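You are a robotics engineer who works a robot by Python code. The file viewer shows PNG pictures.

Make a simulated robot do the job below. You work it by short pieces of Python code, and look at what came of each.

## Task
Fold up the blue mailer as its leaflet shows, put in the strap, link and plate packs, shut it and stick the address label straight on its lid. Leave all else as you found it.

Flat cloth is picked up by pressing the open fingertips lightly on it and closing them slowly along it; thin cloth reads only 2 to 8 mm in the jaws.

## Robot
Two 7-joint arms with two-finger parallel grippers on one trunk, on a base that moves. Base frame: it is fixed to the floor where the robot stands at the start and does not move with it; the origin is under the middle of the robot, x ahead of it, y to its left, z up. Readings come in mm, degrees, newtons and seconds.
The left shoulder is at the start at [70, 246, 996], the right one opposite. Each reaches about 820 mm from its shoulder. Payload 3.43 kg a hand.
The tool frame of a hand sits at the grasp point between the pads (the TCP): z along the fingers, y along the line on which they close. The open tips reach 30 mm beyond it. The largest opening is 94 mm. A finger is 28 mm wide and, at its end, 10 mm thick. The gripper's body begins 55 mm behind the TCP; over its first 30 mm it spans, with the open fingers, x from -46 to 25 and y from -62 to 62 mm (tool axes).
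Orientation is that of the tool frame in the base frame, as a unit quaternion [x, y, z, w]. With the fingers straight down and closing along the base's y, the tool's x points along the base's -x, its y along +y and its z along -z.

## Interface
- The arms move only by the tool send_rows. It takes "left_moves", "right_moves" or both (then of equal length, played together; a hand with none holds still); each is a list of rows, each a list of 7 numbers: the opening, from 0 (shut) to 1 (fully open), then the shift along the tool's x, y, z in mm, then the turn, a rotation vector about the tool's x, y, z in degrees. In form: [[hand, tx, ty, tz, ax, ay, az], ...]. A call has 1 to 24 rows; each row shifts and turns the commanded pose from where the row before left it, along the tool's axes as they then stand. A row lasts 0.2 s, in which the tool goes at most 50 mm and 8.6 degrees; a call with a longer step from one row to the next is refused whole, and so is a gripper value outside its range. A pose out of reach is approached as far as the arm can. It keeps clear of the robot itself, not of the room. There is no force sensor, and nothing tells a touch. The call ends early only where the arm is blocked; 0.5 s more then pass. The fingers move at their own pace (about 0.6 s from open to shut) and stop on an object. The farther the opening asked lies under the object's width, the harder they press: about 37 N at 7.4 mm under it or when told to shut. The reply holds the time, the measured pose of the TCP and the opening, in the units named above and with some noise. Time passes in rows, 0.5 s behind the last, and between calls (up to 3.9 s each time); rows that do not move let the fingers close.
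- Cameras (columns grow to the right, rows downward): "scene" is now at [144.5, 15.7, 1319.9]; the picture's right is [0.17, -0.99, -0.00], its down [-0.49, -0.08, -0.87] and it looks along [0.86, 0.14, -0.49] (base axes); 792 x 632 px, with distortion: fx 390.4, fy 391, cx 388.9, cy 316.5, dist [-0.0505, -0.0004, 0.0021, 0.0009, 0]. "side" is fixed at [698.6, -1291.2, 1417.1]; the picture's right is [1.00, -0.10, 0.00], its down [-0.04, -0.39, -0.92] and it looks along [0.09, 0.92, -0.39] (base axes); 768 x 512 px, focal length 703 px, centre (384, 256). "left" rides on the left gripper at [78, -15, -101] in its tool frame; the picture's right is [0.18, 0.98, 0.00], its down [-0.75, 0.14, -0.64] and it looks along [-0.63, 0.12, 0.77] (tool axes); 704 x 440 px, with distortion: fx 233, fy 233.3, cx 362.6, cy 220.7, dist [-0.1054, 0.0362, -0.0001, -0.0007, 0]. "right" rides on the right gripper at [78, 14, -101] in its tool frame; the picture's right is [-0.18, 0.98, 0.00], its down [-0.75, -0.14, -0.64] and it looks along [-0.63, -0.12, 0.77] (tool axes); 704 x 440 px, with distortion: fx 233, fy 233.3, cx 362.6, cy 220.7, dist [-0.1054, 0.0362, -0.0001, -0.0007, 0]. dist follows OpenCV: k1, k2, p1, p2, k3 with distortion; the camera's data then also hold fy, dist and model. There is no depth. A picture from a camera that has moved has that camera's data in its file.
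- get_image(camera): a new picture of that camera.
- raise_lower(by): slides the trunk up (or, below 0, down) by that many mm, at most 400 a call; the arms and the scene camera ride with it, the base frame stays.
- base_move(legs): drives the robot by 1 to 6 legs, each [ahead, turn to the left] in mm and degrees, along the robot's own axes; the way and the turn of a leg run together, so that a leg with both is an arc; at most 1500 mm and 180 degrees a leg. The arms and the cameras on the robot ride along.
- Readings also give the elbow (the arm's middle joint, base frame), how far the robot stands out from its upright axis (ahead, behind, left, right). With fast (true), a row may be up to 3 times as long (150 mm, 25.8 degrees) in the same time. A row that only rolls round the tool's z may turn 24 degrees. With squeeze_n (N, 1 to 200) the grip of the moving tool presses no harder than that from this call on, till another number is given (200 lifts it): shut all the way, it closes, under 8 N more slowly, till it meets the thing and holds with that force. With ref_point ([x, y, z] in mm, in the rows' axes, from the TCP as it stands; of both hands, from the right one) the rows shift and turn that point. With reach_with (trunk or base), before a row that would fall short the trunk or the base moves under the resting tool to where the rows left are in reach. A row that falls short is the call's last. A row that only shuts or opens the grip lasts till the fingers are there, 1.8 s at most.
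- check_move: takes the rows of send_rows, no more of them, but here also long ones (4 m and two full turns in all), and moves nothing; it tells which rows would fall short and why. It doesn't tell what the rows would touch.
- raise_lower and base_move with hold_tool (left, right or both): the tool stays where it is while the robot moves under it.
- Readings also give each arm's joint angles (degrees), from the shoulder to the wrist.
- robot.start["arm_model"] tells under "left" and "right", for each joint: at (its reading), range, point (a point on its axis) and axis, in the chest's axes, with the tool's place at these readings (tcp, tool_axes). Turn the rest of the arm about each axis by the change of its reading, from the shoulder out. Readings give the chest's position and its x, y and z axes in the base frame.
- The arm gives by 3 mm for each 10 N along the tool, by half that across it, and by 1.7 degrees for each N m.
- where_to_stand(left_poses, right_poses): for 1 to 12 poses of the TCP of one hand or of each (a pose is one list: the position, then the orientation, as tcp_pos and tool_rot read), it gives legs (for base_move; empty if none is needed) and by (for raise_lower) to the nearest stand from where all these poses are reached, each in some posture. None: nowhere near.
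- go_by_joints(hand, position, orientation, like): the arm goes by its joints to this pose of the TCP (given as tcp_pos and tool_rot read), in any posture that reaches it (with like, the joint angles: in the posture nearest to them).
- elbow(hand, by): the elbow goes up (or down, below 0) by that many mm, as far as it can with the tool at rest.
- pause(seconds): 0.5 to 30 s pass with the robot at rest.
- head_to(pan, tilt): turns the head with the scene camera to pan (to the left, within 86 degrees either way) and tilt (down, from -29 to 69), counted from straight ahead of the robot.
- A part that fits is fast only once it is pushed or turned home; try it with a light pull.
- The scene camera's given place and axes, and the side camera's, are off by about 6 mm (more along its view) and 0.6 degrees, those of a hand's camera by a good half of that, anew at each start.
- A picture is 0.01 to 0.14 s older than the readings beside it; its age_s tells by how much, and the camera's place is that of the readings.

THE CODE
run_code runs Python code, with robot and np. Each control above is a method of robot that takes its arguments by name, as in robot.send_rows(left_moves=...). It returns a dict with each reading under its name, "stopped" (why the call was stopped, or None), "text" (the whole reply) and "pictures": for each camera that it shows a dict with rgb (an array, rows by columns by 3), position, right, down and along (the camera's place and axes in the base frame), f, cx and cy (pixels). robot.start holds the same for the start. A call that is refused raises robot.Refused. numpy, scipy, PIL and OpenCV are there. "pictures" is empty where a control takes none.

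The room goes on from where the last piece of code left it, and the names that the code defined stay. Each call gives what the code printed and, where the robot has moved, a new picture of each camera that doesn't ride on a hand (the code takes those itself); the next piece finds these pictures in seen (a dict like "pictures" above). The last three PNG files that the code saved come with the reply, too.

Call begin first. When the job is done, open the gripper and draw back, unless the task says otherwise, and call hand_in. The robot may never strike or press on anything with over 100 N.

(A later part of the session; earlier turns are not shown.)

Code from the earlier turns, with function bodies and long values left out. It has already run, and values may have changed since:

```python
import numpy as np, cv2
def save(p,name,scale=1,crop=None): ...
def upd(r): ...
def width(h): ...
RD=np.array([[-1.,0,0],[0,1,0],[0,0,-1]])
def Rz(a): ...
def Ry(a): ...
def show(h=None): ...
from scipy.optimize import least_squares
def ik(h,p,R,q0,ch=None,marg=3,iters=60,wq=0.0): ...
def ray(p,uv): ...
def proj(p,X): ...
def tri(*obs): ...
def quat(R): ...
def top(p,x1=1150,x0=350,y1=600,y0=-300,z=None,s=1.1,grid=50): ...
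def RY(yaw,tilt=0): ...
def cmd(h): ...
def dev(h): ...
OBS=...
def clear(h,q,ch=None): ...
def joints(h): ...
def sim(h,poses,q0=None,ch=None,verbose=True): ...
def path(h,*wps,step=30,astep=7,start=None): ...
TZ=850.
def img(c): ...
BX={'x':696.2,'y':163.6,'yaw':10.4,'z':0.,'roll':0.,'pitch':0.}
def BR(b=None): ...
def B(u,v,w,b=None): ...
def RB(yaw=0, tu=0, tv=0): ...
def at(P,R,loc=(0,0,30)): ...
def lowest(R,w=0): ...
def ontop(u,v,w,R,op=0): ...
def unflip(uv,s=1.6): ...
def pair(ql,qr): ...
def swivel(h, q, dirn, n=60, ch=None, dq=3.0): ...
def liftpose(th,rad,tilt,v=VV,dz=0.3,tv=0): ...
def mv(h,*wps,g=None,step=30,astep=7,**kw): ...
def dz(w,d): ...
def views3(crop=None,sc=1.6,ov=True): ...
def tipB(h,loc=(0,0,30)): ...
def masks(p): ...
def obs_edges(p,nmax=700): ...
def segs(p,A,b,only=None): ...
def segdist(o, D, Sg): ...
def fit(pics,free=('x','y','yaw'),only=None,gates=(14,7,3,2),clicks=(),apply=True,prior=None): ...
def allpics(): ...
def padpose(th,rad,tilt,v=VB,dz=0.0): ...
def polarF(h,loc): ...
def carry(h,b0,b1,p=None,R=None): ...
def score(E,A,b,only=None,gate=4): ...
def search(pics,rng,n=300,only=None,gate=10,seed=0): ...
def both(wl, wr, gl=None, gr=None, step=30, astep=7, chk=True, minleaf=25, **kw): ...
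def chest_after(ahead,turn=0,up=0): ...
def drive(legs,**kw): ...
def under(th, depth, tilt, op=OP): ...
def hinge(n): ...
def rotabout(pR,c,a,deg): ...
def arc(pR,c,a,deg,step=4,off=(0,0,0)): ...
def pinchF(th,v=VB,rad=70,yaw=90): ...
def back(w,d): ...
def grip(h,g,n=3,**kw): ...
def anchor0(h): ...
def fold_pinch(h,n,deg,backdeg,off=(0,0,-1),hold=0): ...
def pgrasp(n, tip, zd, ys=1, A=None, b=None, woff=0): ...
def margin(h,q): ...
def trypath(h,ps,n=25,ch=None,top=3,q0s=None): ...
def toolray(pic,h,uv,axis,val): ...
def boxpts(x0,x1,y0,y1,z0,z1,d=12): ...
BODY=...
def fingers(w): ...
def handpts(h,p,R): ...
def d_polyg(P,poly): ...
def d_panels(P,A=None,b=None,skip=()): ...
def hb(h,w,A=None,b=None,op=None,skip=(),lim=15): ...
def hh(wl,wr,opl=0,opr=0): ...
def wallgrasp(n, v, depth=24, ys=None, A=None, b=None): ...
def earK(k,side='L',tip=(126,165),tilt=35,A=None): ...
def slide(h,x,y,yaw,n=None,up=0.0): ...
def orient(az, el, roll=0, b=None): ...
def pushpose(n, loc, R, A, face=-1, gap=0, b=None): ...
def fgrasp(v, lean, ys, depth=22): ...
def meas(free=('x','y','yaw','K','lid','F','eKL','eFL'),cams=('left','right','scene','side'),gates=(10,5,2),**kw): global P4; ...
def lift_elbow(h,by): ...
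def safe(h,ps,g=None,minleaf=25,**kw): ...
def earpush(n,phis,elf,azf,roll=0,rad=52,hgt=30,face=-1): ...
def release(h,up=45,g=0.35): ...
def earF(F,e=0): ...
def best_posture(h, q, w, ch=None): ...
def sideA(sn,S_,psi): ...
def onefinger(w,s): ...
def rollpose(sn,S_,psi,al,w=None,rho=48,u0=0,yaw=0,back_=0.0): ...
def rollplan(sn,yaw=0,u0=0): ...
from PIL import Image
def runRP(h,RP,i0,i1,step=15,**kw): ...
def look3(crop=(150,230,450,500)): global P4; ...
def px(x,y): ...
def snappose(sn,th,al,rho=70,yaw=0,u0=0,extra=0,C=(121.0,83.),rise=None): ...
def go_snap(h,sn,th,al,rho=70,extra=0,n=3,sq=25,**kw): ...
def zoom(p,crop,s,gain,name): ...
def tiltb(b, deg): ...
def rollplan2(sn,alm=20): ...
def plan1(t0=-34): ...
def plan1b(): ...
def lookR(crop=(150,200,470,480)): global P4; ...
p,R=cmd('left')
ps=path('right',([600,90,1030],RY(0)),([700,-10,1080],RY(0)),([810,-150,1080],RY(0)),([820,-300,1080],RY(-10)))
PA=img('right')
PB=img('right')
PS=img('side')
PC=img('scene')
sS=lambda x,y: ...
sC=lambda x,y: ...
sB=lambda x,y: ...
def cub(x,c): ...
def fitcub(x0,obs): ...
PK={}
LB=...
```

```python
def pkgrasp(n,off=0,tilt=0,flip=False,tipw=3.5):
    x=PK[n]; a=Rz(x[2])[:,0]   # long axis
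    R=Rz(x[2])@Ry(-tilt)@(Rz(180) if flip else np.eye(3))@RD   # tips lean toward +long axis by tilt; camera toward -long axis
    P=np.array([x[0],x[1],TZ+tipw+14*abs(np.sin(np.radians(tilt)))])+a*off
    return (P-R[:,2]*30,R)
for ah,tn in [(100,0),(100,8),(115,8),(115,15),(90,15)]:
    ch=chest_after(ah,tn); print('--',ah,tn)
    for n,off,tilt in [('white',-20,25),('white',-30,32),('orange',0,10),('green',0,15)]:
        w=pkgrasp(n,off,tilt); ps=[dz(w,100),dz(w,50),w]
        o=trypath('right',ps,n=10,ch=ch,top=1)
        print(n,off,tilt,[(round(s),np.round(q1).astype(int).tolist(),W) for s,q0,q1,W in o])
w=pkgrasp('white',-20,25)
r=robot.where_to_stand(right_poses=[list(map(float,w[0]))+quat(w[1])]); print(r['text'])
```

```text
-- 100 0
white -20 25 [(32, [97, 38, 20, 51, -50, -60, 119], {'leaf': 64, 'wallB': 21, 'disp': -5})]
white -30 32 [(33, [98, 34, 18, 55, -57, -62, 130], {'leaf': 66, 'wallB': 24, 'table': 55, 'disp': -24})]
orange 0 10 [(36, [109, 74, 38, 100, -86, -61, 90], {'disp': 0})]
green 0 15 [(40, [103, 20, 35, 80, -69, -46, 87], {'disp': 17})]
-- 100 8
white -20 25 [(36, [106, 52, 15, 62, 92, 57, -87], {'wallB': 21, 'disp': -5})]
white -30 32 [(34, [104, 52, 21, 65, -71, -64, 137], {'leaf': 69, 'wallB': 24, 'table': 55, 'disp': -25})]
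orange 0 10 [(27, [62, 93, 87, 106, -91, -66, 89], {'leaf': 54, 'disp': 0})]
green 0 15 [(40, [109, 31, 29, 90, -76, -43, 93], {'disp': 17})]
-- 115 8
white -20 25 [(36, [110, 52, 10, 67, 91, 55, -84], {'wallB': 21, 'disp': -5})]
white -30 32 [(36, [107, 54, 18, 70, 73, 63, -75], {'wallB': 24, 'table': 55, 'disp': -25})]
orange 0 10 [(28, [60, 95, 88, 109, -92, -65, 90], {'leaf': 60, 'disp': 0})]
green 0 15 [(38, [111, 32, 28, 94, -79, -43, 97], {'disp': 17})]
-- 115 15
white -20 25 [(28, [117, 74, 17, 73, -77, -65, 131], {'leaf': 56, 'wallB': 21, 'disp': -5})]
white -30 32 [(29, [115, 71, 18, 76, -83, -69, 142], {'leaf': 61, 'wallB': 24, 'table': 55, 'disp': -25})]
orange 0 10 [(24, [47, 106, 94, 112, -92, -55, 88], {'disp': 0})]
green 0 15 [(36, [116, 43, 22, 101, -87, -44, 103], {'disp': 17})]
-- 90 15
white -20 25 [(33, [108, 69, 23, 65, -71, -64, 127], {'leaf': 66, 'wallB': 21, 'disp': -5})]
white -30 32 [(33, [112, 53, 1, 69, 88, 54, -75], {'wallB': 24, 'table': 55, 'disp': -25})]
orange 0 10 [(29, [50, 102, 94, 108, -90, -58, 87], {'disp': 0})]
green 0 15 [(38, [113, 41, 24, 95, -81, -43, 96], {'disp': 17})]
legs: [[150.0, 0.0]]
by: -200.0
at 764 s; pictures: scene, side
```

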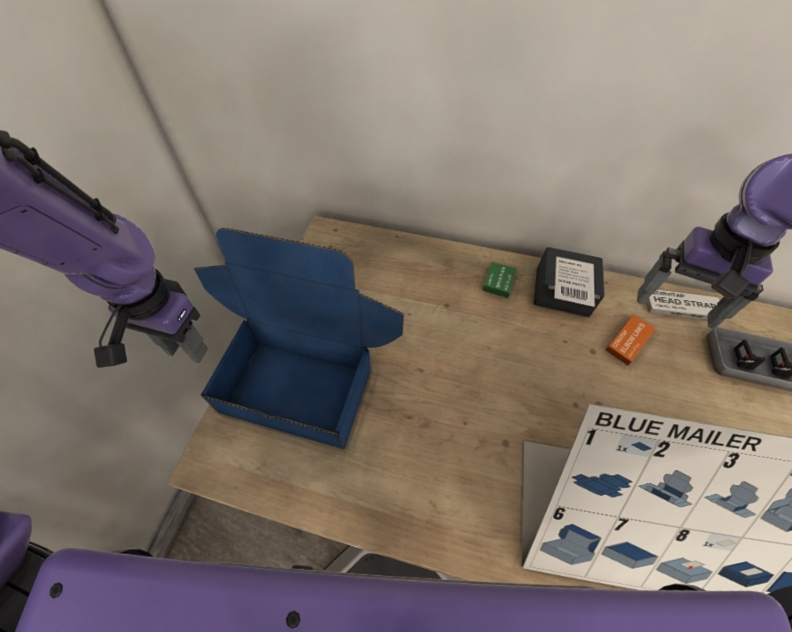

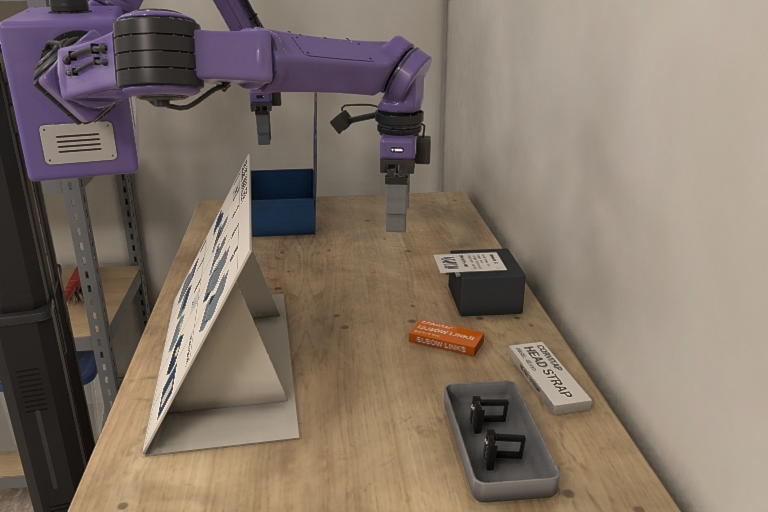

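```python
def d_box(P,lo,hi): 
    return np.linalg.norm(np.maximum(0,np.maximum(np.array(lo)-P,P-np.array(hi))),axis=1)
def d_disp(P): return np.minimum(d_box(P,[927,-254,850],[1044,-134,930]),d_box(P,[901,-234,926],[940,-155,931]))
OBS['disp']=d_disp
def hd(h,w,op=0): return round(float(d_disp(np.vstack([BODY[h],fingers(op)])@w[1].T+w[0]).min()))
ch=chest_after(112,6)
GW=pkgrasp('white',-10,12); GO=pkgrasp('orange',0,5)
xg=PK['green']; PK['green2']=np.array([xg[0],xg[1],xg[2]-90,xg[4],xg[3],xg[5]]); GG_=pkgrasp('green2',0,15)
for n,w in [('white',GW),('orange',GO),('green2',GG_)]:
    o=trypath('right',[dz(w,100),dz(w,50),w],n=10,ch=ch,top=2); print(n,hd('right',w,90),[(round(s),np.round(q1).astype(int).tolist(),W) for s,q0,q1,W in o])
def pkplace(n,g,u,v,w,yawb):
    x=PK[n]; R0=Rz(x[2]); P0=np.array([x[0],x[1],TZ]); R1=Rz(BX['yaw']+yawb); D=R1@R0.T
    return (B(u,v,w)+D@(g[0]-P0),D@g[1])
for (x,y,yaw) in [(760,200,15),(780,170,15),(760,220,0),(740,240,10)]:
    BX0=dict(BX); BX.update(x=x,y=y,yaw=yaw); print((x,y,yaw))
    for n,g,a in [('white',GW,(-22,0,2.7,-90)),('orange',GO,(-22,0,21.1,-90)),('green2',GG_,(39,0,2.7,0))]:
        w=pkplace(n,g,*a); o=trypath('right',[dz(w,100),dz(w,50),w],n=8,ch=ch,top=1)
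        print('  ',n,hb('right',w,op=PK[n][4]+10,lim=25),[(round(s),np.round(q1).astype(int).tolist(),W) for s,q0,q1,W in o])
    BX.update(BX0)
```

```text
white 62 [(34, [104, 54, 17, 55, 112, 57, -109], {'leaf': 68, 'wallB': 17, 'disp': 60}), (32, [100, 58, 29, 55, -47, -61, 106], {'leaf': 64, 'wallB': 17, 'disp': 60})]
orange 23 [(24, [70, 90, 81, 103, -83, -70, 85], {'leaf': 48, 'disp': 26}), (19, [112, 4, -39, 103, 86, -38, -33], {'disp': 26})]
green2 59 [(36, [100, 19, 35, 67, 97, 73, -50], {'wallB': 49, 'disp': 61}), (11, [66, 32, 99, 67, 29, 111, -66], {'leaf': 22, 'wallB': 49, 'disp': 61})]
(760, 200, 15)
   white {'F': 9, 'SL': 24, 'spL': 23, 'f:base': 4, 'f:F': 7} [(20, [80, -3, 71, 78, 53, 98, -33], {'leaf': 42})]
   orange {'f:F': 9} [(26, [85, 5, 69, 88, 60, 88, -28], {'leaf': 51})]
   green2 {'F': 20, 'lid': 18, 'f:base': 3} [(12, [108, -11, 40, 89, -71, -47, 110], {})]
(780, 170, 15)
   white {'F': 9, 'SL': 24, 'spL': 23, 'f:base': 4, 'f:F': 7} [(25, [85, 2, 66, 83, 59, 92, -32], {'leaf': 51})]
   orange {'f:F': 9} [(29, [89, 9, 65, 92, 64, 83, -28], {'leaf': 58})]
   green2 {'F': 20, 'lid': 18, 'f:base': 3} [(18, [108, -5, 40, 92, -76, -47, 110], {})]
(760, 220, 0)
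   white {'F': 9, 'SL': 24, 'spL': 23, 'f:base': 4, 'f:F': 7} [(16, [77, -7, 75, 68, 52, 102, -26], {'leaf': 33})]
   orange {'f:F': 9} [(23, [83, 0, 71, 81, -66, -90, -143], {'leaf': 49})]
   green2 {'F': 20, 'lid': 18, 'f:base': 3} [(7, [107, -16, 40, 83, 89, 52, -85], {})]
(740, 240, 10)
   white {'F': 9, 'SL': 24, 'spL': 23, 'f:base': 4, 'f:F': 7} [(12, [76, -11, 74, 67, 50, 102, -32], {'leaf': 33})]
   orange {'f:F': 9} [(20, [79, -3, 75, 80, 54, 95, -26], {'leaf': 40})]
   green2 {'F': 20, 'lid': 18, 'f:base': 3} [(4, [107, -19, 41, 81, 90, 51, -92], {})]
at 764 s; pictures: none, as the robot has not moved
```

```python
def grabwall(h,sn,u=-8,w=52,sq=25,R=None):
    sg=1 if sn=='L' else -1; R=RB(0,0,0) if R is None else R
    g=(B(u,sg*116.3,w),R); print(hb(h,g,op=34))
    mv(h,dz(g,135-w),g=36/94); mv(h,g,g=36/94,step=20)
    print('grip',grip(h,0.0,n=4,squeeze_n=sq),np.round(dev(h)[0],1))
def dropwall(h,up=85):
    grip(h,[16/94,22/94,30/94,36/94],n=4); mv(h,dz(cmd(h),up),g=36/94,step=22)
grabwall('left','L')
slide('left',780,175,15,up=0.5); dropwall('left'); show()
meas(free=('x','y','yaw','F','K','lid'),cams=('left','scene','side'))
```

```text
{}
grip 13.1 [ 0.6 -1.  -0.3]
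left [741.8 286.9 988.6] z [-0.0, -0.0, -1.0] y [-0.26, 0.97, 0.0] w 36.1 J [131, -12, 1, 90, 23, -47, 16] elb [506.5, 245.1, 1414.0]
right [ 822.  -300.8 1079.6] z [-0.01, -0.0, -1.0] y [0.17, 0.99, -0.0] w 94.0 J [129, 69, 46, 97, -48, -98, 74] elb [531.3, -461.9, 1314.3]
t 776.2 chest [249.4, -2.1, 1252.4] base [250.7, -1.6, 12.0]
fit {'x': (780.4, 0.2), 'y': (175.7, 0.1), 'yaw': (14.8, 0.0), 'F': (89.5, 0.1), 'K': (87.5, 0.2), 'lid': (-0.4, 0.2)} n [(556, 700), (384, 700), (386, 529)] rms 0.53
at 776 s; pictures: scene, side
```

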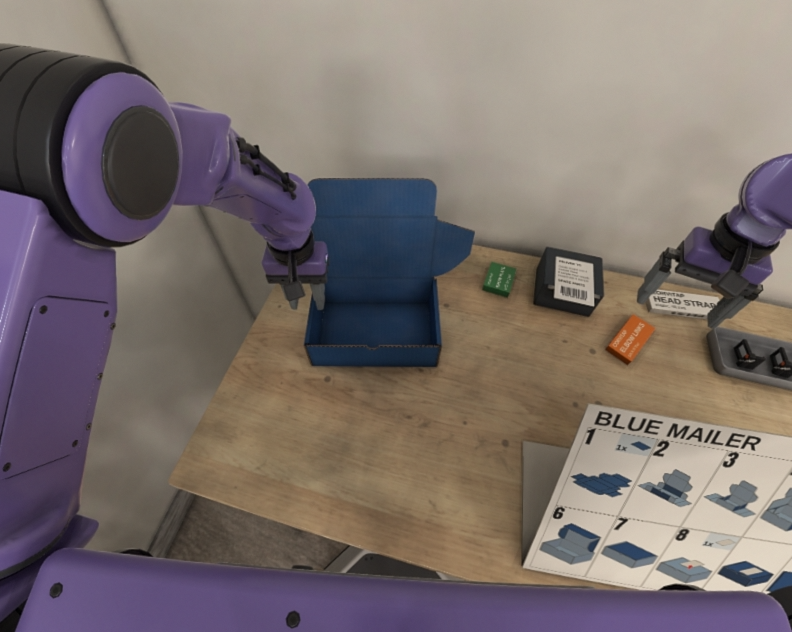

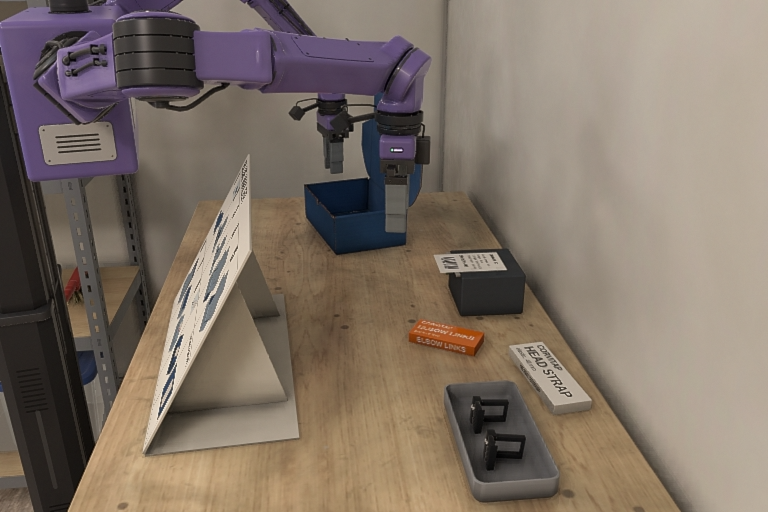

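```python
mv('left',(cmd('left')[0]+[-40,30,40],None),([580,440,1040],RY(10)),g=0.3)
p=img('side')
for uv in [(28,200),(50,300),(72,400),(90,470),(137,170),(28,180)]:
    d=ray(p,np.array(uv,float))[0]; o=np.array(p['position'])
    print(uv,[np.round(o+d*(y-o[1])/d[1]) for y in (-60,0)])
zoom(p,(0,0,260,512),2.2,1.5,'a')
upd(robot.head_to(pan=0,tilt=69)); save(img('scene'),'b',1.5)
```

```text
(28, 200) [array([ 195.,  -60., 1020.]), array([ 170.,   -0., 1001.])]
(50, 300) [array([197., -60., 823.]), array([173.,   0., 794.])]
(72, 400) [array([200., -60., 600.]), array([175.,   0., 561.])]
(90, 470) [array([207., -60., 425.]), array([183.,   0., 377.])]
(137, 170) [array([ 388.,  -60., 1069.]), array([ 373.,    0., 1052.])]
(28, 180) [array([ 202.,  -60., 1056.]), array([ 177.,    0., 1039.])]
at 780 s; pictures: scene, side, a.png, b.png
```

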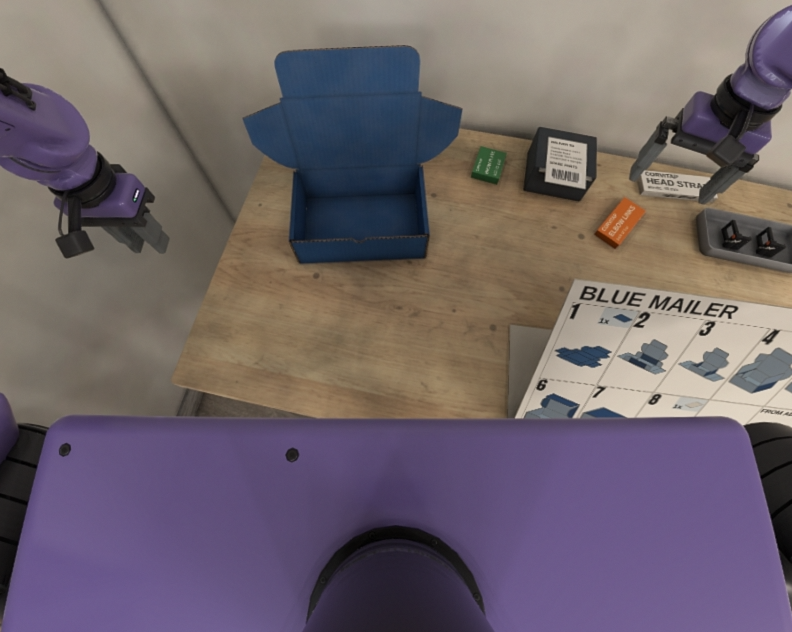

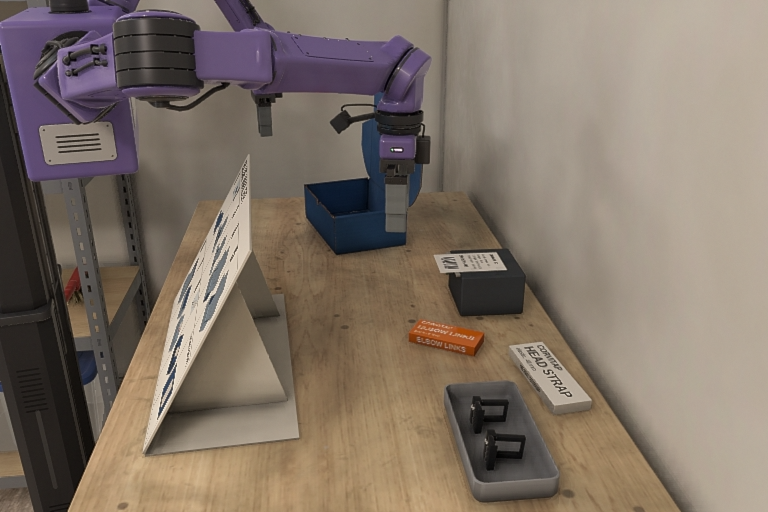

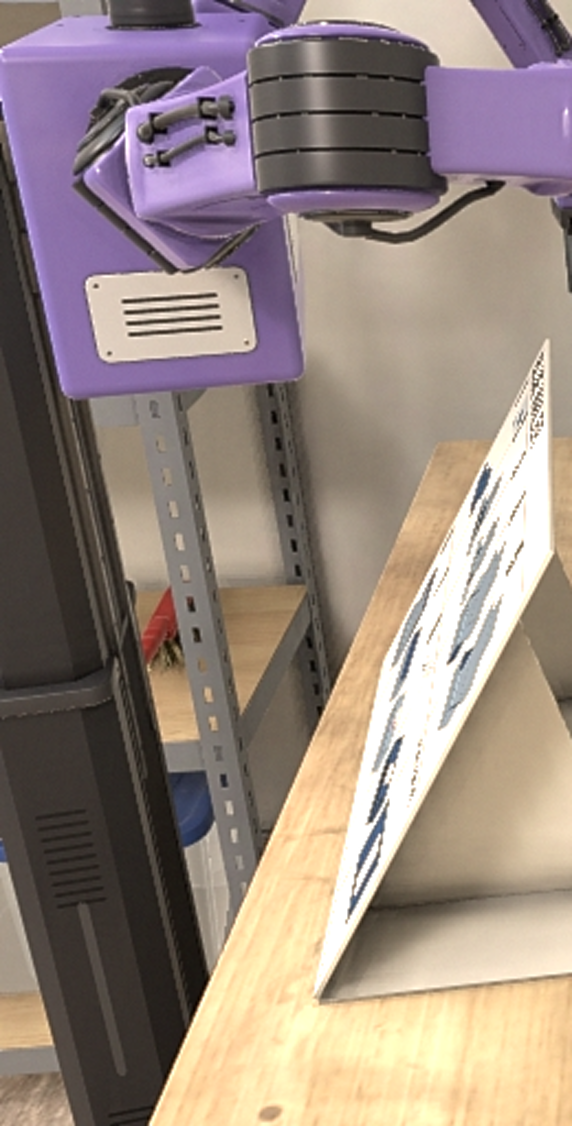

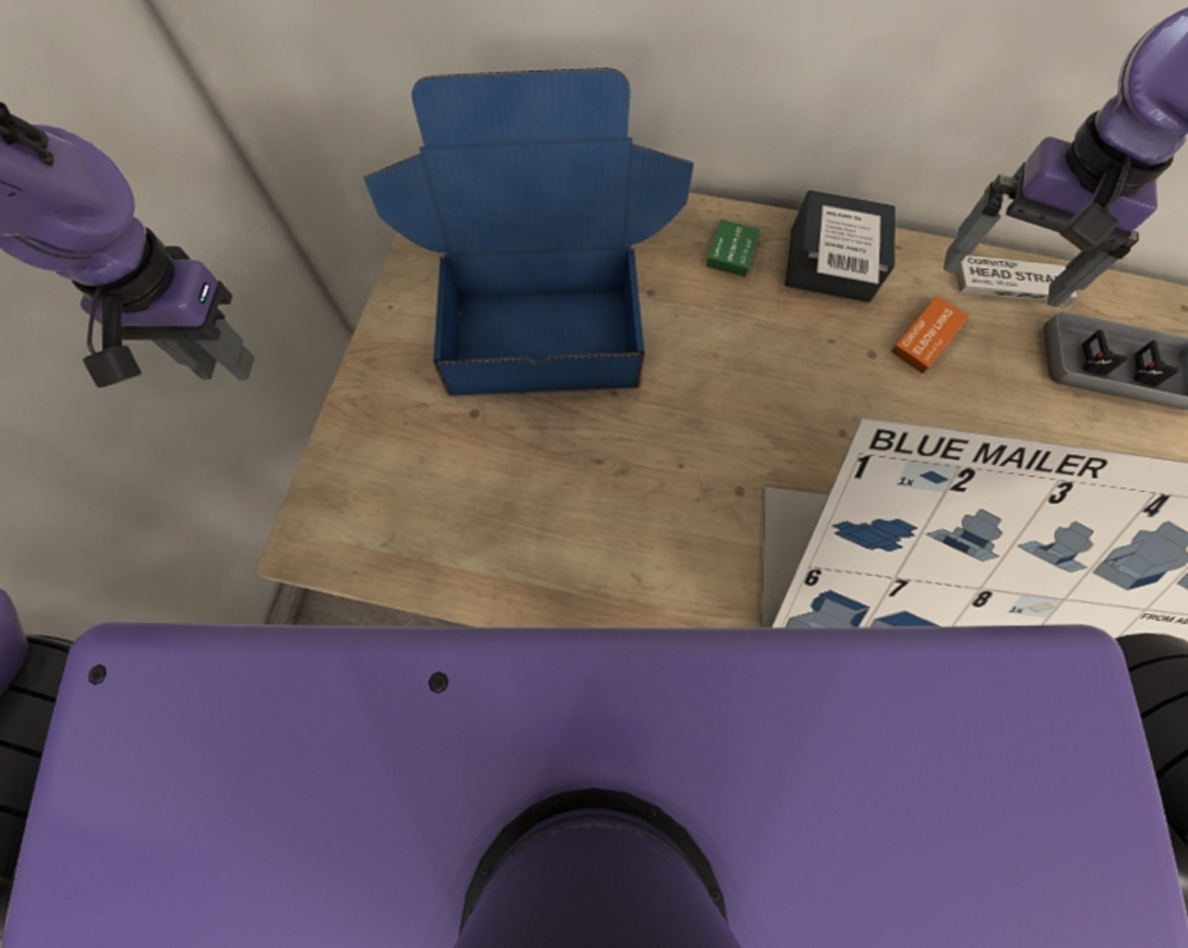

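```python
upd(robot.head_to(pan=-5,tilt=58))
drive([[0,3],[105,0],[0,3]]); show(); print(clear('right',joints('right')),clear('left',joints('left')))
meas(free=('x','y','yaw'),cams=('left','scene','side'),apply=False)
```

```text
drive None [351.7, 25.9, 17.9]
left [ 635.3  501.8 1040.1] z [0.0, 0.0, -1.0] y [-0.27, 0.96, 0.0] w 28.5 J [154, 9, -17, 120, 9, -38, -11] elb [469.1, 378.9, 1495.5]
right [ 950.6 -213.2 1079.9] z [-0.0, 0.0, -1.0] y [0.07, 1.0, -0.0] w 94.0 J [132, 68, 43, 97, -47, -97, 73] elb [676.7, -403.1, 1318.6]
t 785.9 chest [352.0, 24.9, 1251.6] base [351.7, 25.9, 17.9]
{'leaf': 88, 'shelf': 575, 'wallL': 905, 'wallB': 97, 'table': 286, 'disp': 205} {'leaf': 436, 'shelf': 145, 'wallL': 225, 'wallB': 407, 'table': 246, 'disp': 667}
fit {'x': (779.2, 0.1), 'y': (174.0, 0.1), 'yaw': (14.5, 0.0)} n [(673, 700), (638, 700), (562, 658)] rms 0.79
at 786 s; pictures: scene, side
```

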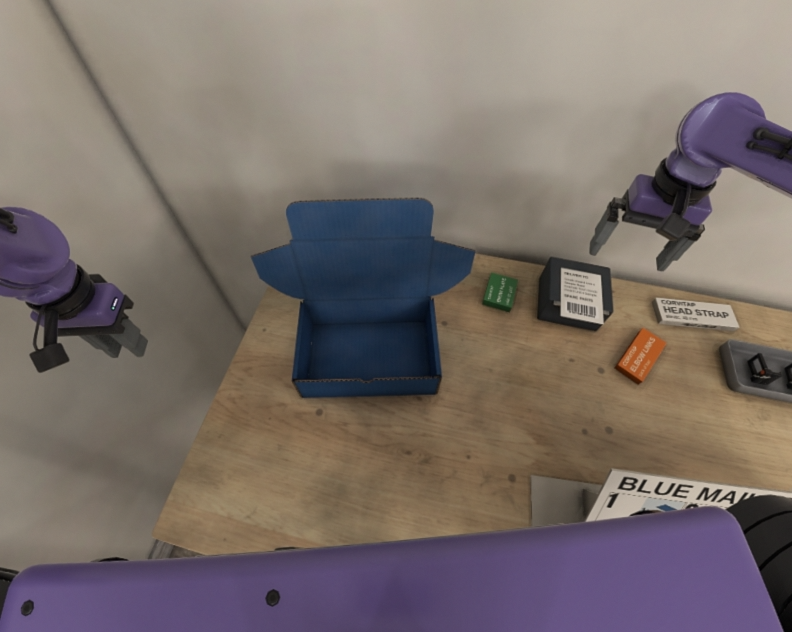

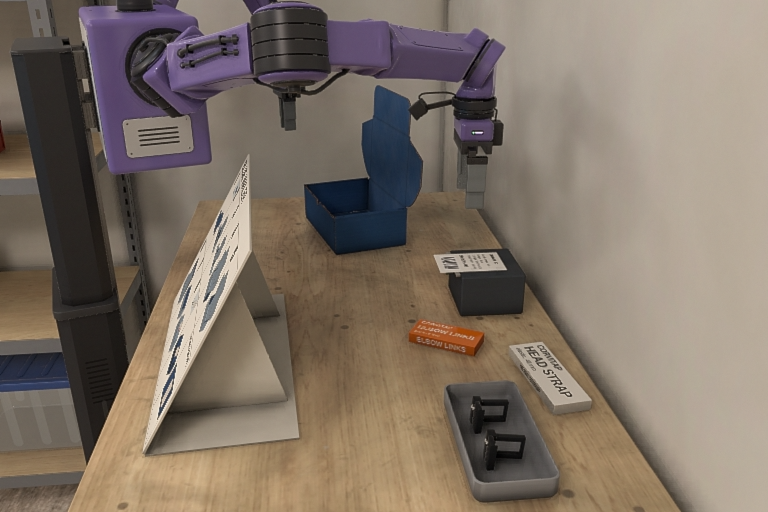

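```python
BX.update(x=779.8,y=174.8,yaw=14.7)
GW=pkgrasp('white',-8,14,flip=True); PW=pkplace('white',GW,0,0,2.9,-90)
pre=path('right',([960,-330,1050],RY(50)),dz(GW,110))
ps=pre+path('right',GW,dz(GW,110),([900,-300,1040],None),(np.array([790,-40,1030]),PW[1]),dz(PW,120),PW,start=pre[-1])
q=joints('right')
for i,w in enumerate(ps):
    q,e,_=ik('right',*w,q,None,marg=1)
    if i%4==0 or i==len(ps)-1: print(i,np.round(w[0]),round(e,1),np.round(q).astype(int),{k:v for k,v in clear('right',q).items() if v<60},hb('right',w,lim=30))
safe('right',pre,g=0.85); p=img('right'); show()
def drawcub(p,x,scale=1.8,flip=False):
    im=cv2.resize(np.ascontiguousarray(p['rgb']),None,fx=scale,fy=scale,interpolation=cv2.INTER_CUBIC)
    for c in [(a,b,z) for a in(-1,1) for b in(-1,1) for z in(0,1)]:
        uv=(proj(p,cub(x,c))[0]+.5)*scale-.5; cv2.circle(im,(int(uv[0]),int(uv[1])),2,(255,0,0) if c[2] else (0,0,255),-1)
    return im[::-1,::-1] if flip else im
Image.fromarray(drawcub(p,PK['white'])).save('a.png')
```

```text
0 [ 951. -229. 1077.] 0.0 [131  71  43  97 -48 -98  65] {} {}
4 [ 956. -287. 1061.] 0.0 [ 128   77   46   93  -52 -100   31] {} {}
8 [ 967. -344. 1043.] 0.0 [ 125   79   47   86  -54 -100   -3] {} {}
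12 [ 997. -399. 1016.] 0.0 [117  74  47  73 -58 -94 -36] {'wallB': 37} {}
16 [1019. -441.  968.] 0.0 [105  68  47  61 -62 -81 -63] {'wallB': 17} {}
20 [1019. -441.  913.] 0.0 [ 96  64  47  56 -60 -72 -67] {'wallB': 17} {}
24 [1002. -421. 1002.] 0.0 [115  73  46  72 -65 -89 -55] {'wallB': 34} {}
28 [ 934. -340. 1027.] 0.0 [ 126   84   46  100  -68 -105  -31] {} {}
32 [ 878. -248. 1038.] 0.0 [ 127   82   46  117  -64 -111  -11] {} {}
36 [ 834. -144. 1034.] 0.0 [ 124   66   47  125  -60 -103    3] {} {}
40 [ 790.  -40. 1030.] 0.0 [119  45  53 125 -56 -96  15] {} {}
44 [ 783.   75. 1019.] 0.0 [112  22  60 108 -50 -93  19] {} {}
48 [ 776.  190. 1009.] 0.0 [105   1  64  84 -44 -96  19] {} {}
52 [776. 190. 889.] 0.0 [ 91  -4  57  75 -57 -86  15] {} {'F': 28, 'lid': 30}
left [ 636.   501.9 1039.9] z [0.0, 0.0, -1.0] y [-0.27, 0.96, 0.0] w 28.5 J [154, 9, -17, 119, 9, -38, -11] elb [469.1, 378.9, 1495.5]
right [1019.2 -440.5  997.2] z [0.03, -0.24, -0.97] y [-0.99, -0.12, 0.0] w 79.7 J [112, 69, 44, 63, -60, -85, -62] elb [691.7, -398.6, 1278.8]
t 789.8 chest [352.2, 24.9, 1251.7] base [351.7, 25.9, 17.9]
at 790 s; pictures: scene, side, a.png
```

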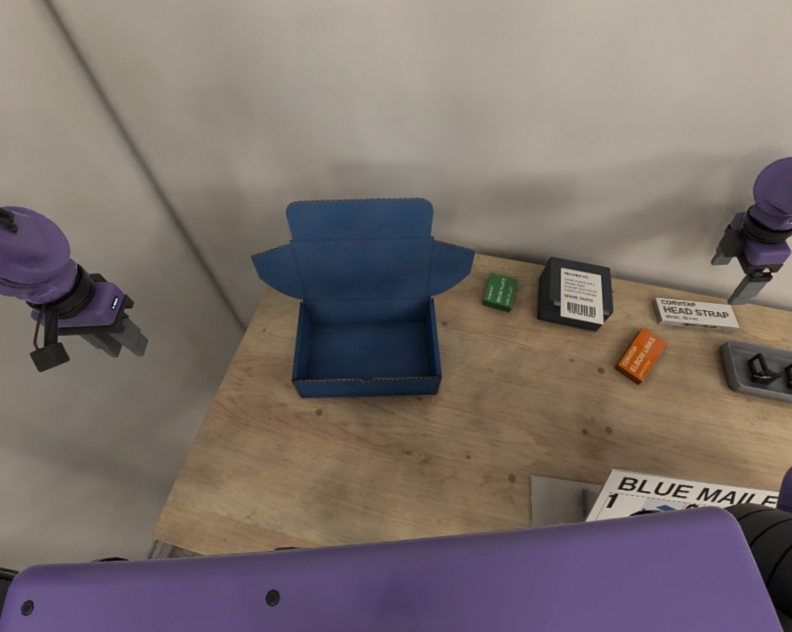

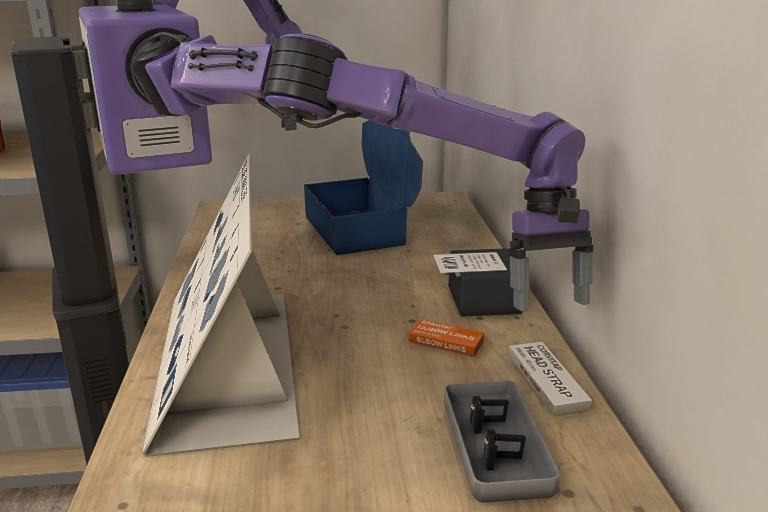

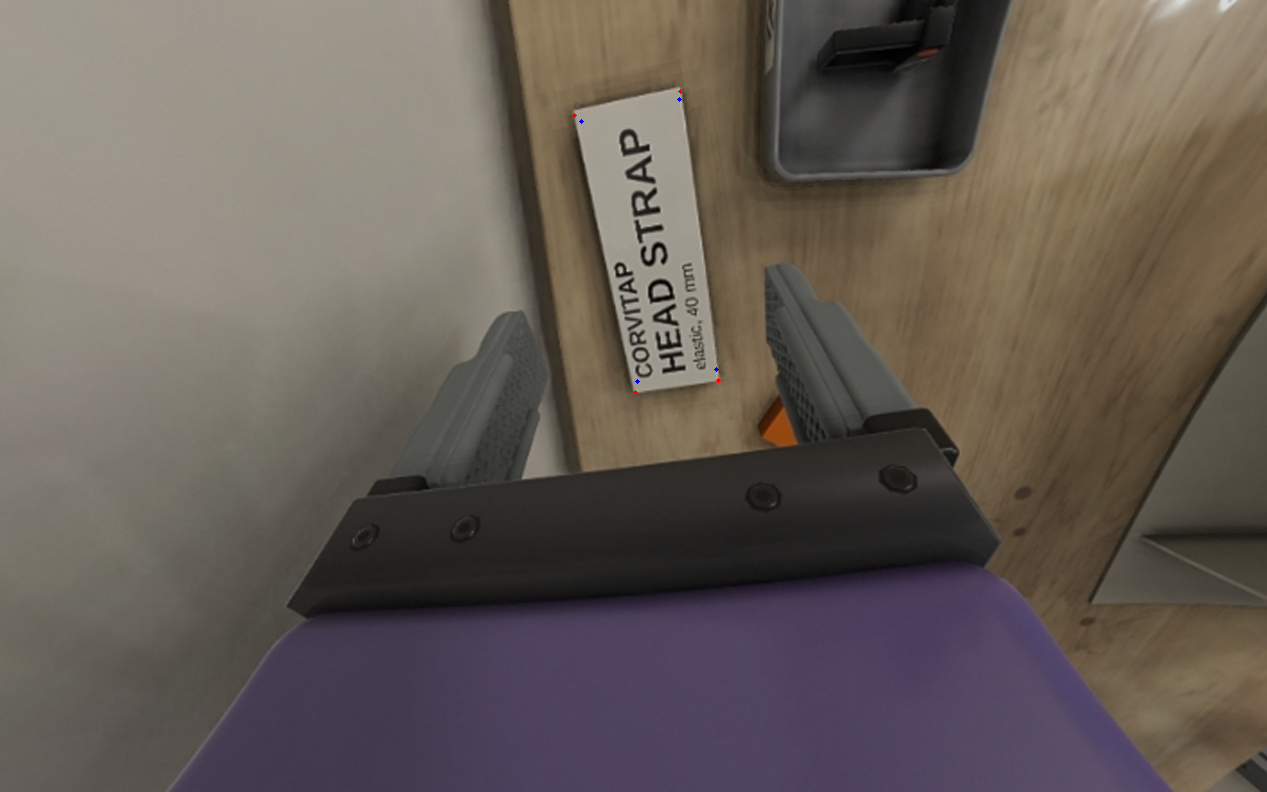

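```python
mv('right',dz(GW,30),g=76/94); mv('right',GW,g=76/94,step=10); print(np.round(dev('right')[0],1))
print('w',grip('right',0.0,n=5,squeeze_n=18),np.round(dev('right')[0],1))
mv('right',dz(GW,20),step=8); mv('right',dz(GW,110),step=25); show()
save(img('right'),'a',1.5)
```

```text
[-0.  -0.1  0.8]
w 53.9 [ 1.2  0.9 -0.2]
left [ 635.8  501.8 1040. ] z [-0.0, -0.0, -1.0] y [-0.27, 0.96, 0.0] w 28.5 J [154, 9, -17, 120, 9, -39, -10] elb [470.0, 377.3, 1494.0]
right [1018.7 -440.7  995.6] z [0.03, -0.24, -0.97] y [-0.99, -0.13, 0.0] w 53.9 J [112, 69, 44, 63, -60, -86, -62] elb [689.9, -399.5, 1274.4]
t 796.8 chest [352.5, 25.6, 1248.9] base [351.7, 25.9, 17.9]
at 797 s; pictures: scene, side, a.png
```

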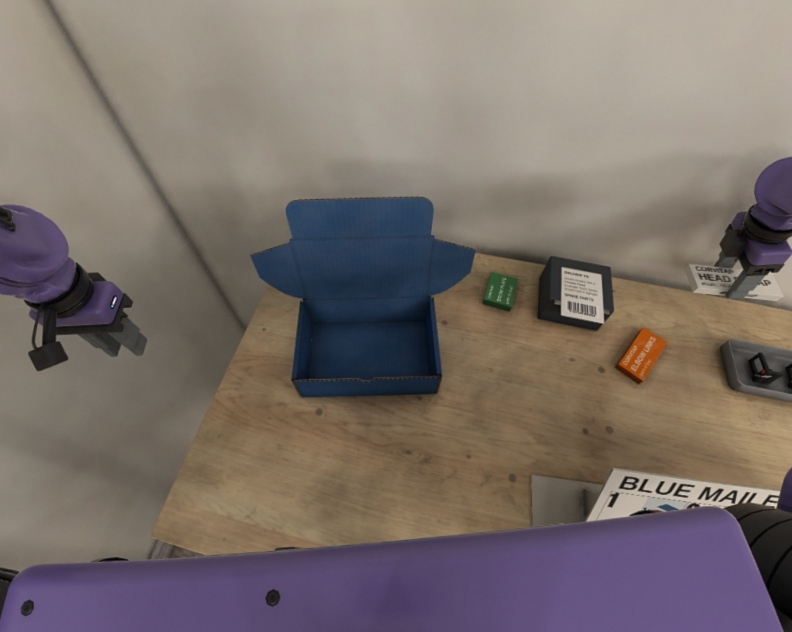

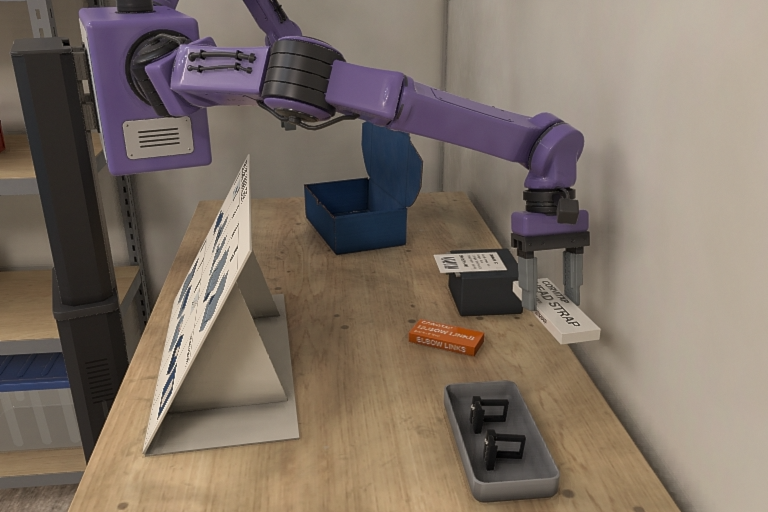

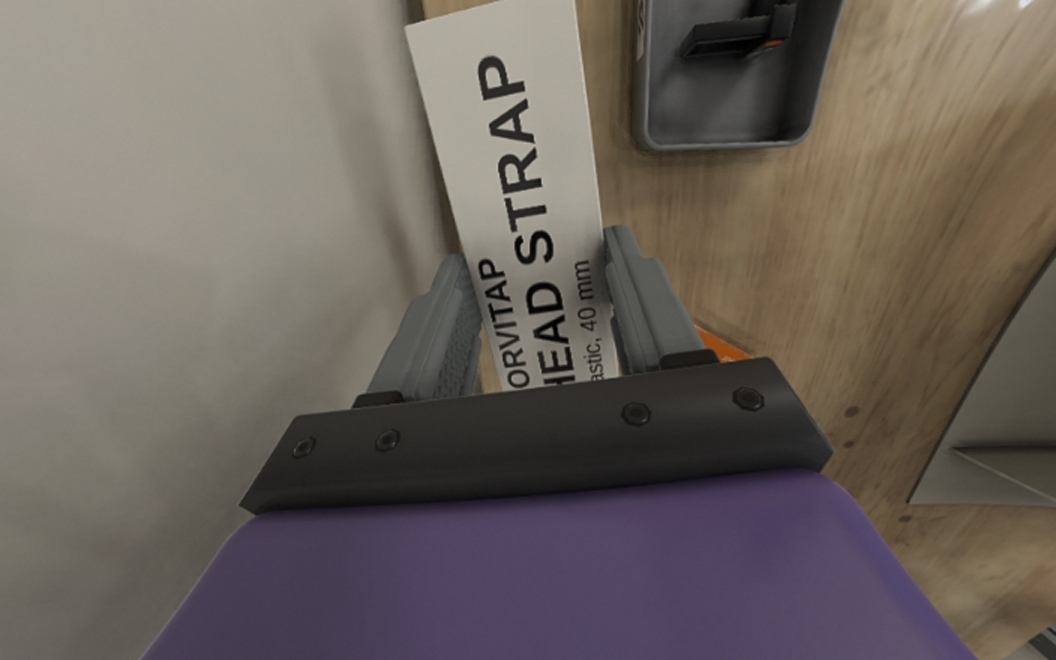

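```python
def place(PWx,op,via):
    up=(PWx[0]+BR()@[-10,0,0]+[0,0,max(0,1012-PWx[0][2])],PWx[1])
    mv('right',*via,(B(-30,-200,175),PWx[1]),up,step=28)
    mv('right',dz(PWx,12),step=20); mv('right',dz(PWx,0.3),step=4); d=dev('right')[0]; print('dev',np.round(d,1))
    if d[2]<0.8: mv('right',dz(PWx,-1.0),step=4); print('dev',np.round(dev('right')[0],1))
    w0=width('right'); grip('right',[(w0+4)/94,(w0+9)/94,op/94,op/94],n=4)
    mv('right',dz(PWx,25),step=12); mv('right',(PWx[0]+BR()@[-20,0,0]+[0,0,max(0,1020-PWx[0][2])],PWx[1]),step=25)
    print('w',width('right'))
PW=pkplace('white',GW,-2,0,2.7,-90)
place(PW,68,[([900,-300,1040],None)]); show()
save(img('right'),'a',1.5)
```

```text
dev [-0.2  0.6  1.1]
w 68.4
left [ 635.7  502.1 1039.9] z [-0.0, -0.0, -1.0] y [-0.27, 0.96, 0.0] w 28.5 J [154, 9, -17, 120, 9, -39, -10] elb [467.4, 380.3, 1493.5]
right [ 754.4  184.7 1018.3] z [0.06, -0.23, -0.97] y [-0.97, -0.26, 0.0] w 68.4 J [109, 1, 64, 89, -42, -95, 21] elb [752.9, -82.3, 1329.6]
t 810.2 chest [352.0, 25.4, 1248.2] base [351.7, 25.9, 17.9]
at 810 s; pictures: scene, side, a.png
```

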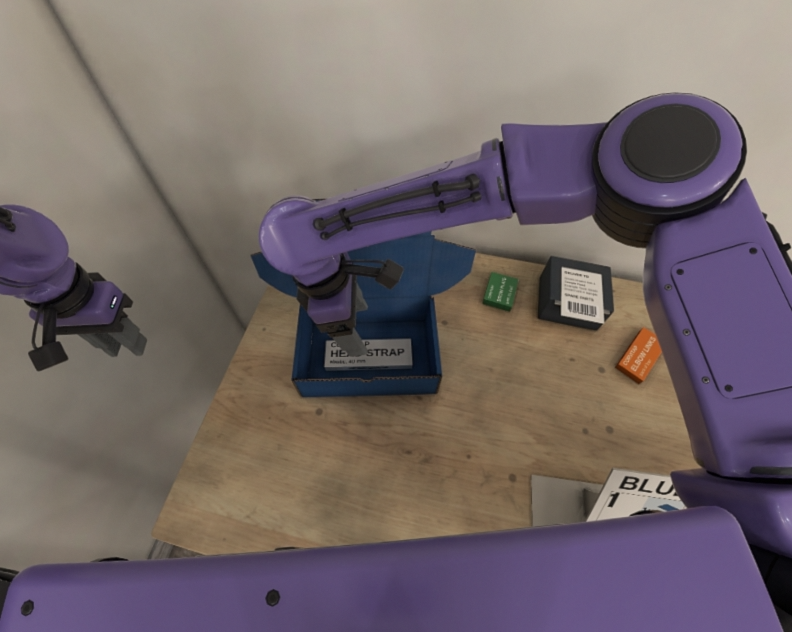

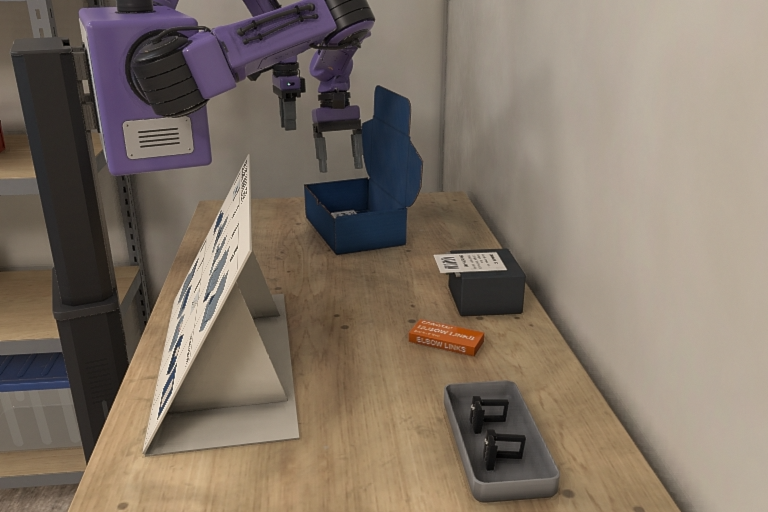

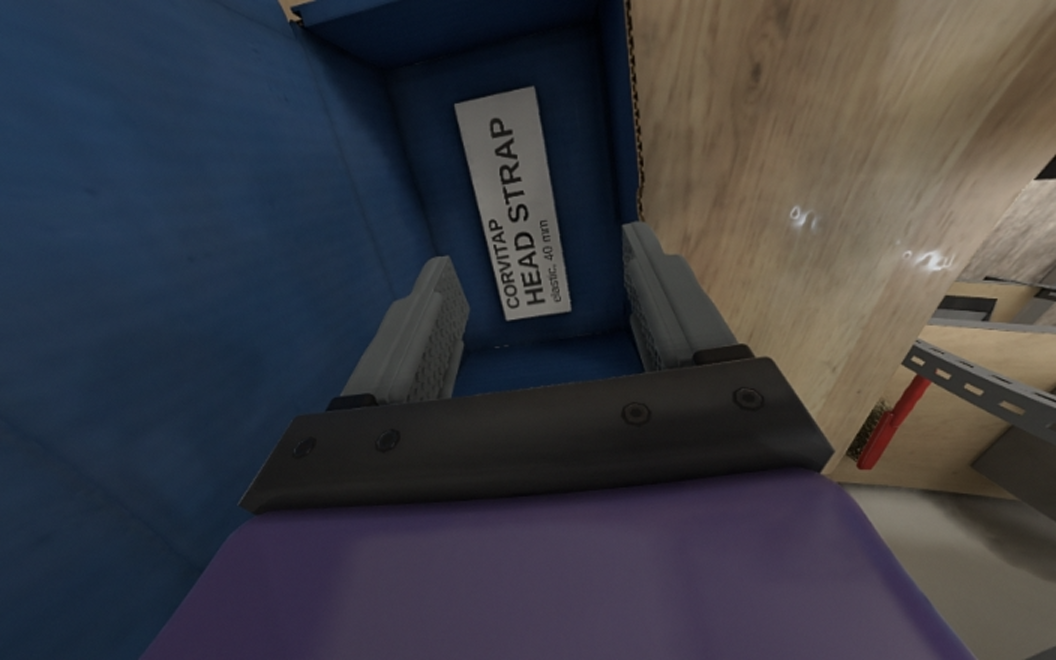

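```python
GO=pkgrasp('orange',0,0,flip=True); PO=pkplace('orange',GO,-2,0,2.7+18.4,-90)
pre=path('right',(B(-30,-200,175),None),([870,-260,1030],RY(135)),dz(GO,110))
def simprint(h,ps,k=4,op=None):
    q=joints(h)
    for i,w in enumerate(ps):
        q,e,_=ik(h,*w,q,None,marg=1)
        if i%k==0 or i==len(ps)-1: print(i,np.round(w[0]),round(e,1),np.round(q).astype(int),{k_:v for k_,v in clear(h,q).items() if v<60},hb(h,w,lim=25,op=op))
simprint('right',pre+path('right',GO,start=pre[-1])); print(hd('right',GO,76))
safe('right',pre,g=76/94); p=img('right'); Image.fromarray(drawcub(p,PK['orange'])).save('a.png')
```

```text
0 [ 761.  158. 1021.] 0.0 [110   6  63  95 -43 -94  21] {} {}
4 [ 784.   53. 1023.] 0.0 [115  26  58 112 -50 -93  18] {} {}
8 [ 809.  -52. 1026.] 0.0 [119  48  52 123 -58 -95   6] {} {}
12 [ 840. -156. 1028.] 0.0 [ 122   76   51  125  -63 -100  -25] {} {}
16 [ 870. -260. 1030.] 0.0 [ 124   93   52  116  -60 -106  -60] {'leaf': 49} {}
20 [ 895. -332.  966.] 0.0 [121  94  46 103 -68 -93 -94] {'leaf': 43} {}
23 [ 895. -332.  884.] 0.0 [ 113   85   36   97  -72  -70 -102] {'leaf': 56, 'disp': 35} {}
30
at 820 s; pictures: scene, side, a.png
```

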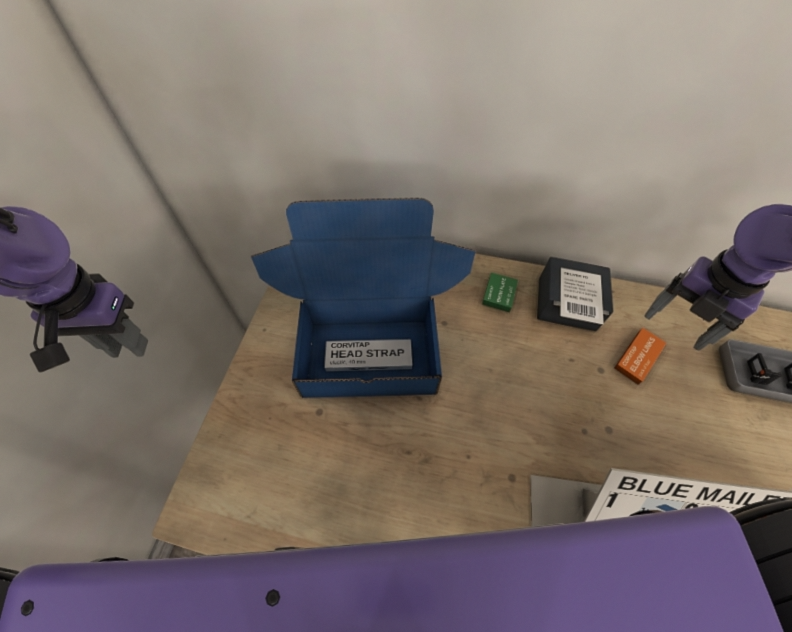

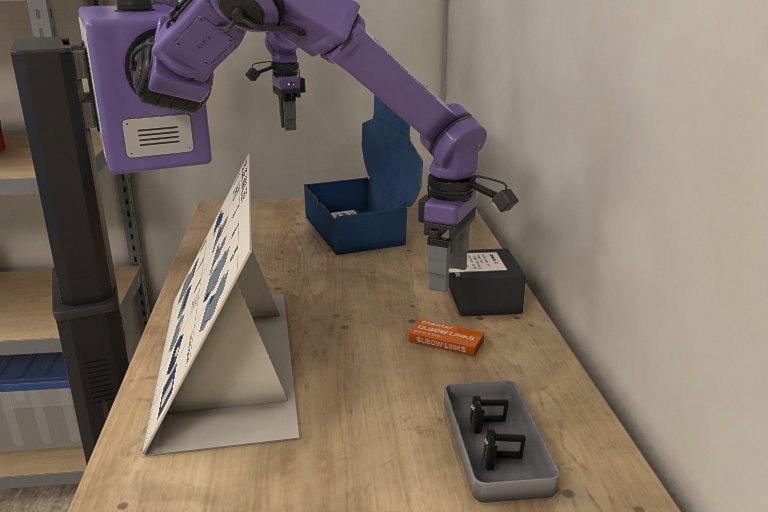

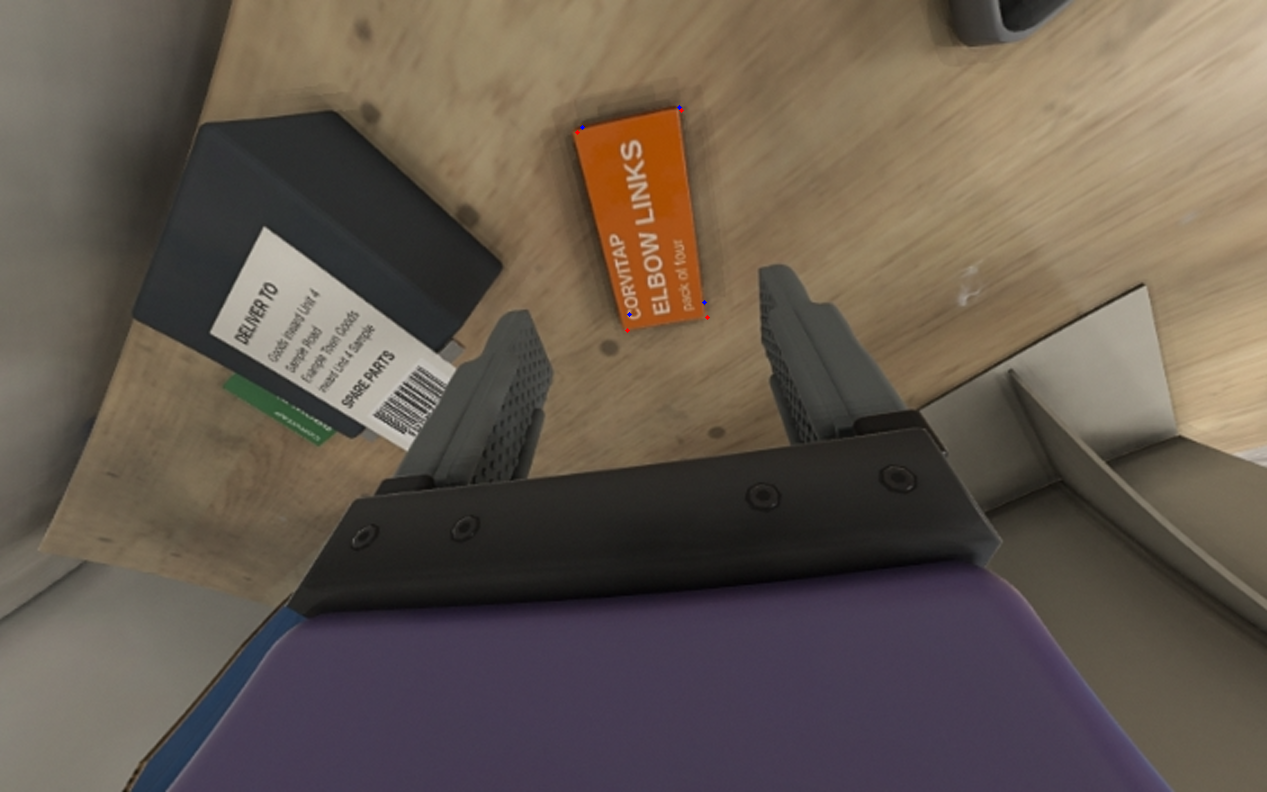

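```python
def pick(Gx,op):
    mv('right',dz(Gx,30),g=op/94); mv('right',Gx,g=op/94,step=10); print(np.round(dev('right')[0],1))
    print('w',grip('right',0.0,n=5,squeeze_n=18),np.round(dev('right')[0],1))
    mv('right',dz(Gx,20),step=8); mv('right',dz(Gx,125),step=25); print('w',width('right'))
pick(GO,72); assert 45<width('right')<52
place(PO,64,[([850,-250,1030],RY(135))]); show()
save(img('right'),'a',1.5)
```

```text
[ 0.2 -1.8  0.7]
w 48.7 [ 0.  -2.1  0.2]
w 48.7
dev [ 0.6 -1.2 -1.4]
dev [ 0.3 -0.3 -0.8]
w 63.8
left [ 635.3  501.4 1039.8] z [0.0, 0.0, -1.0] y [-0.27, 0.96, 0.0] w 28.5 J [154, 9, -17, 120, 9, -38, -10] elb [470.6, 381.2, 1494.6]
right [ 757.4  169.8 1018. ] z [0.0, -0.0, -1.0] y [-0.97, -0.25, 0.0] w 63.8 J [134, -7, 39, 100, -20, -51, -14] elb [684.8, -66.5, 1432.9]
t 839.0 chest [351.4, 25.2, 1251.4] base [351.7, 25.8, 17.9]
at 839 s; pictures: scene, side, a.png
```

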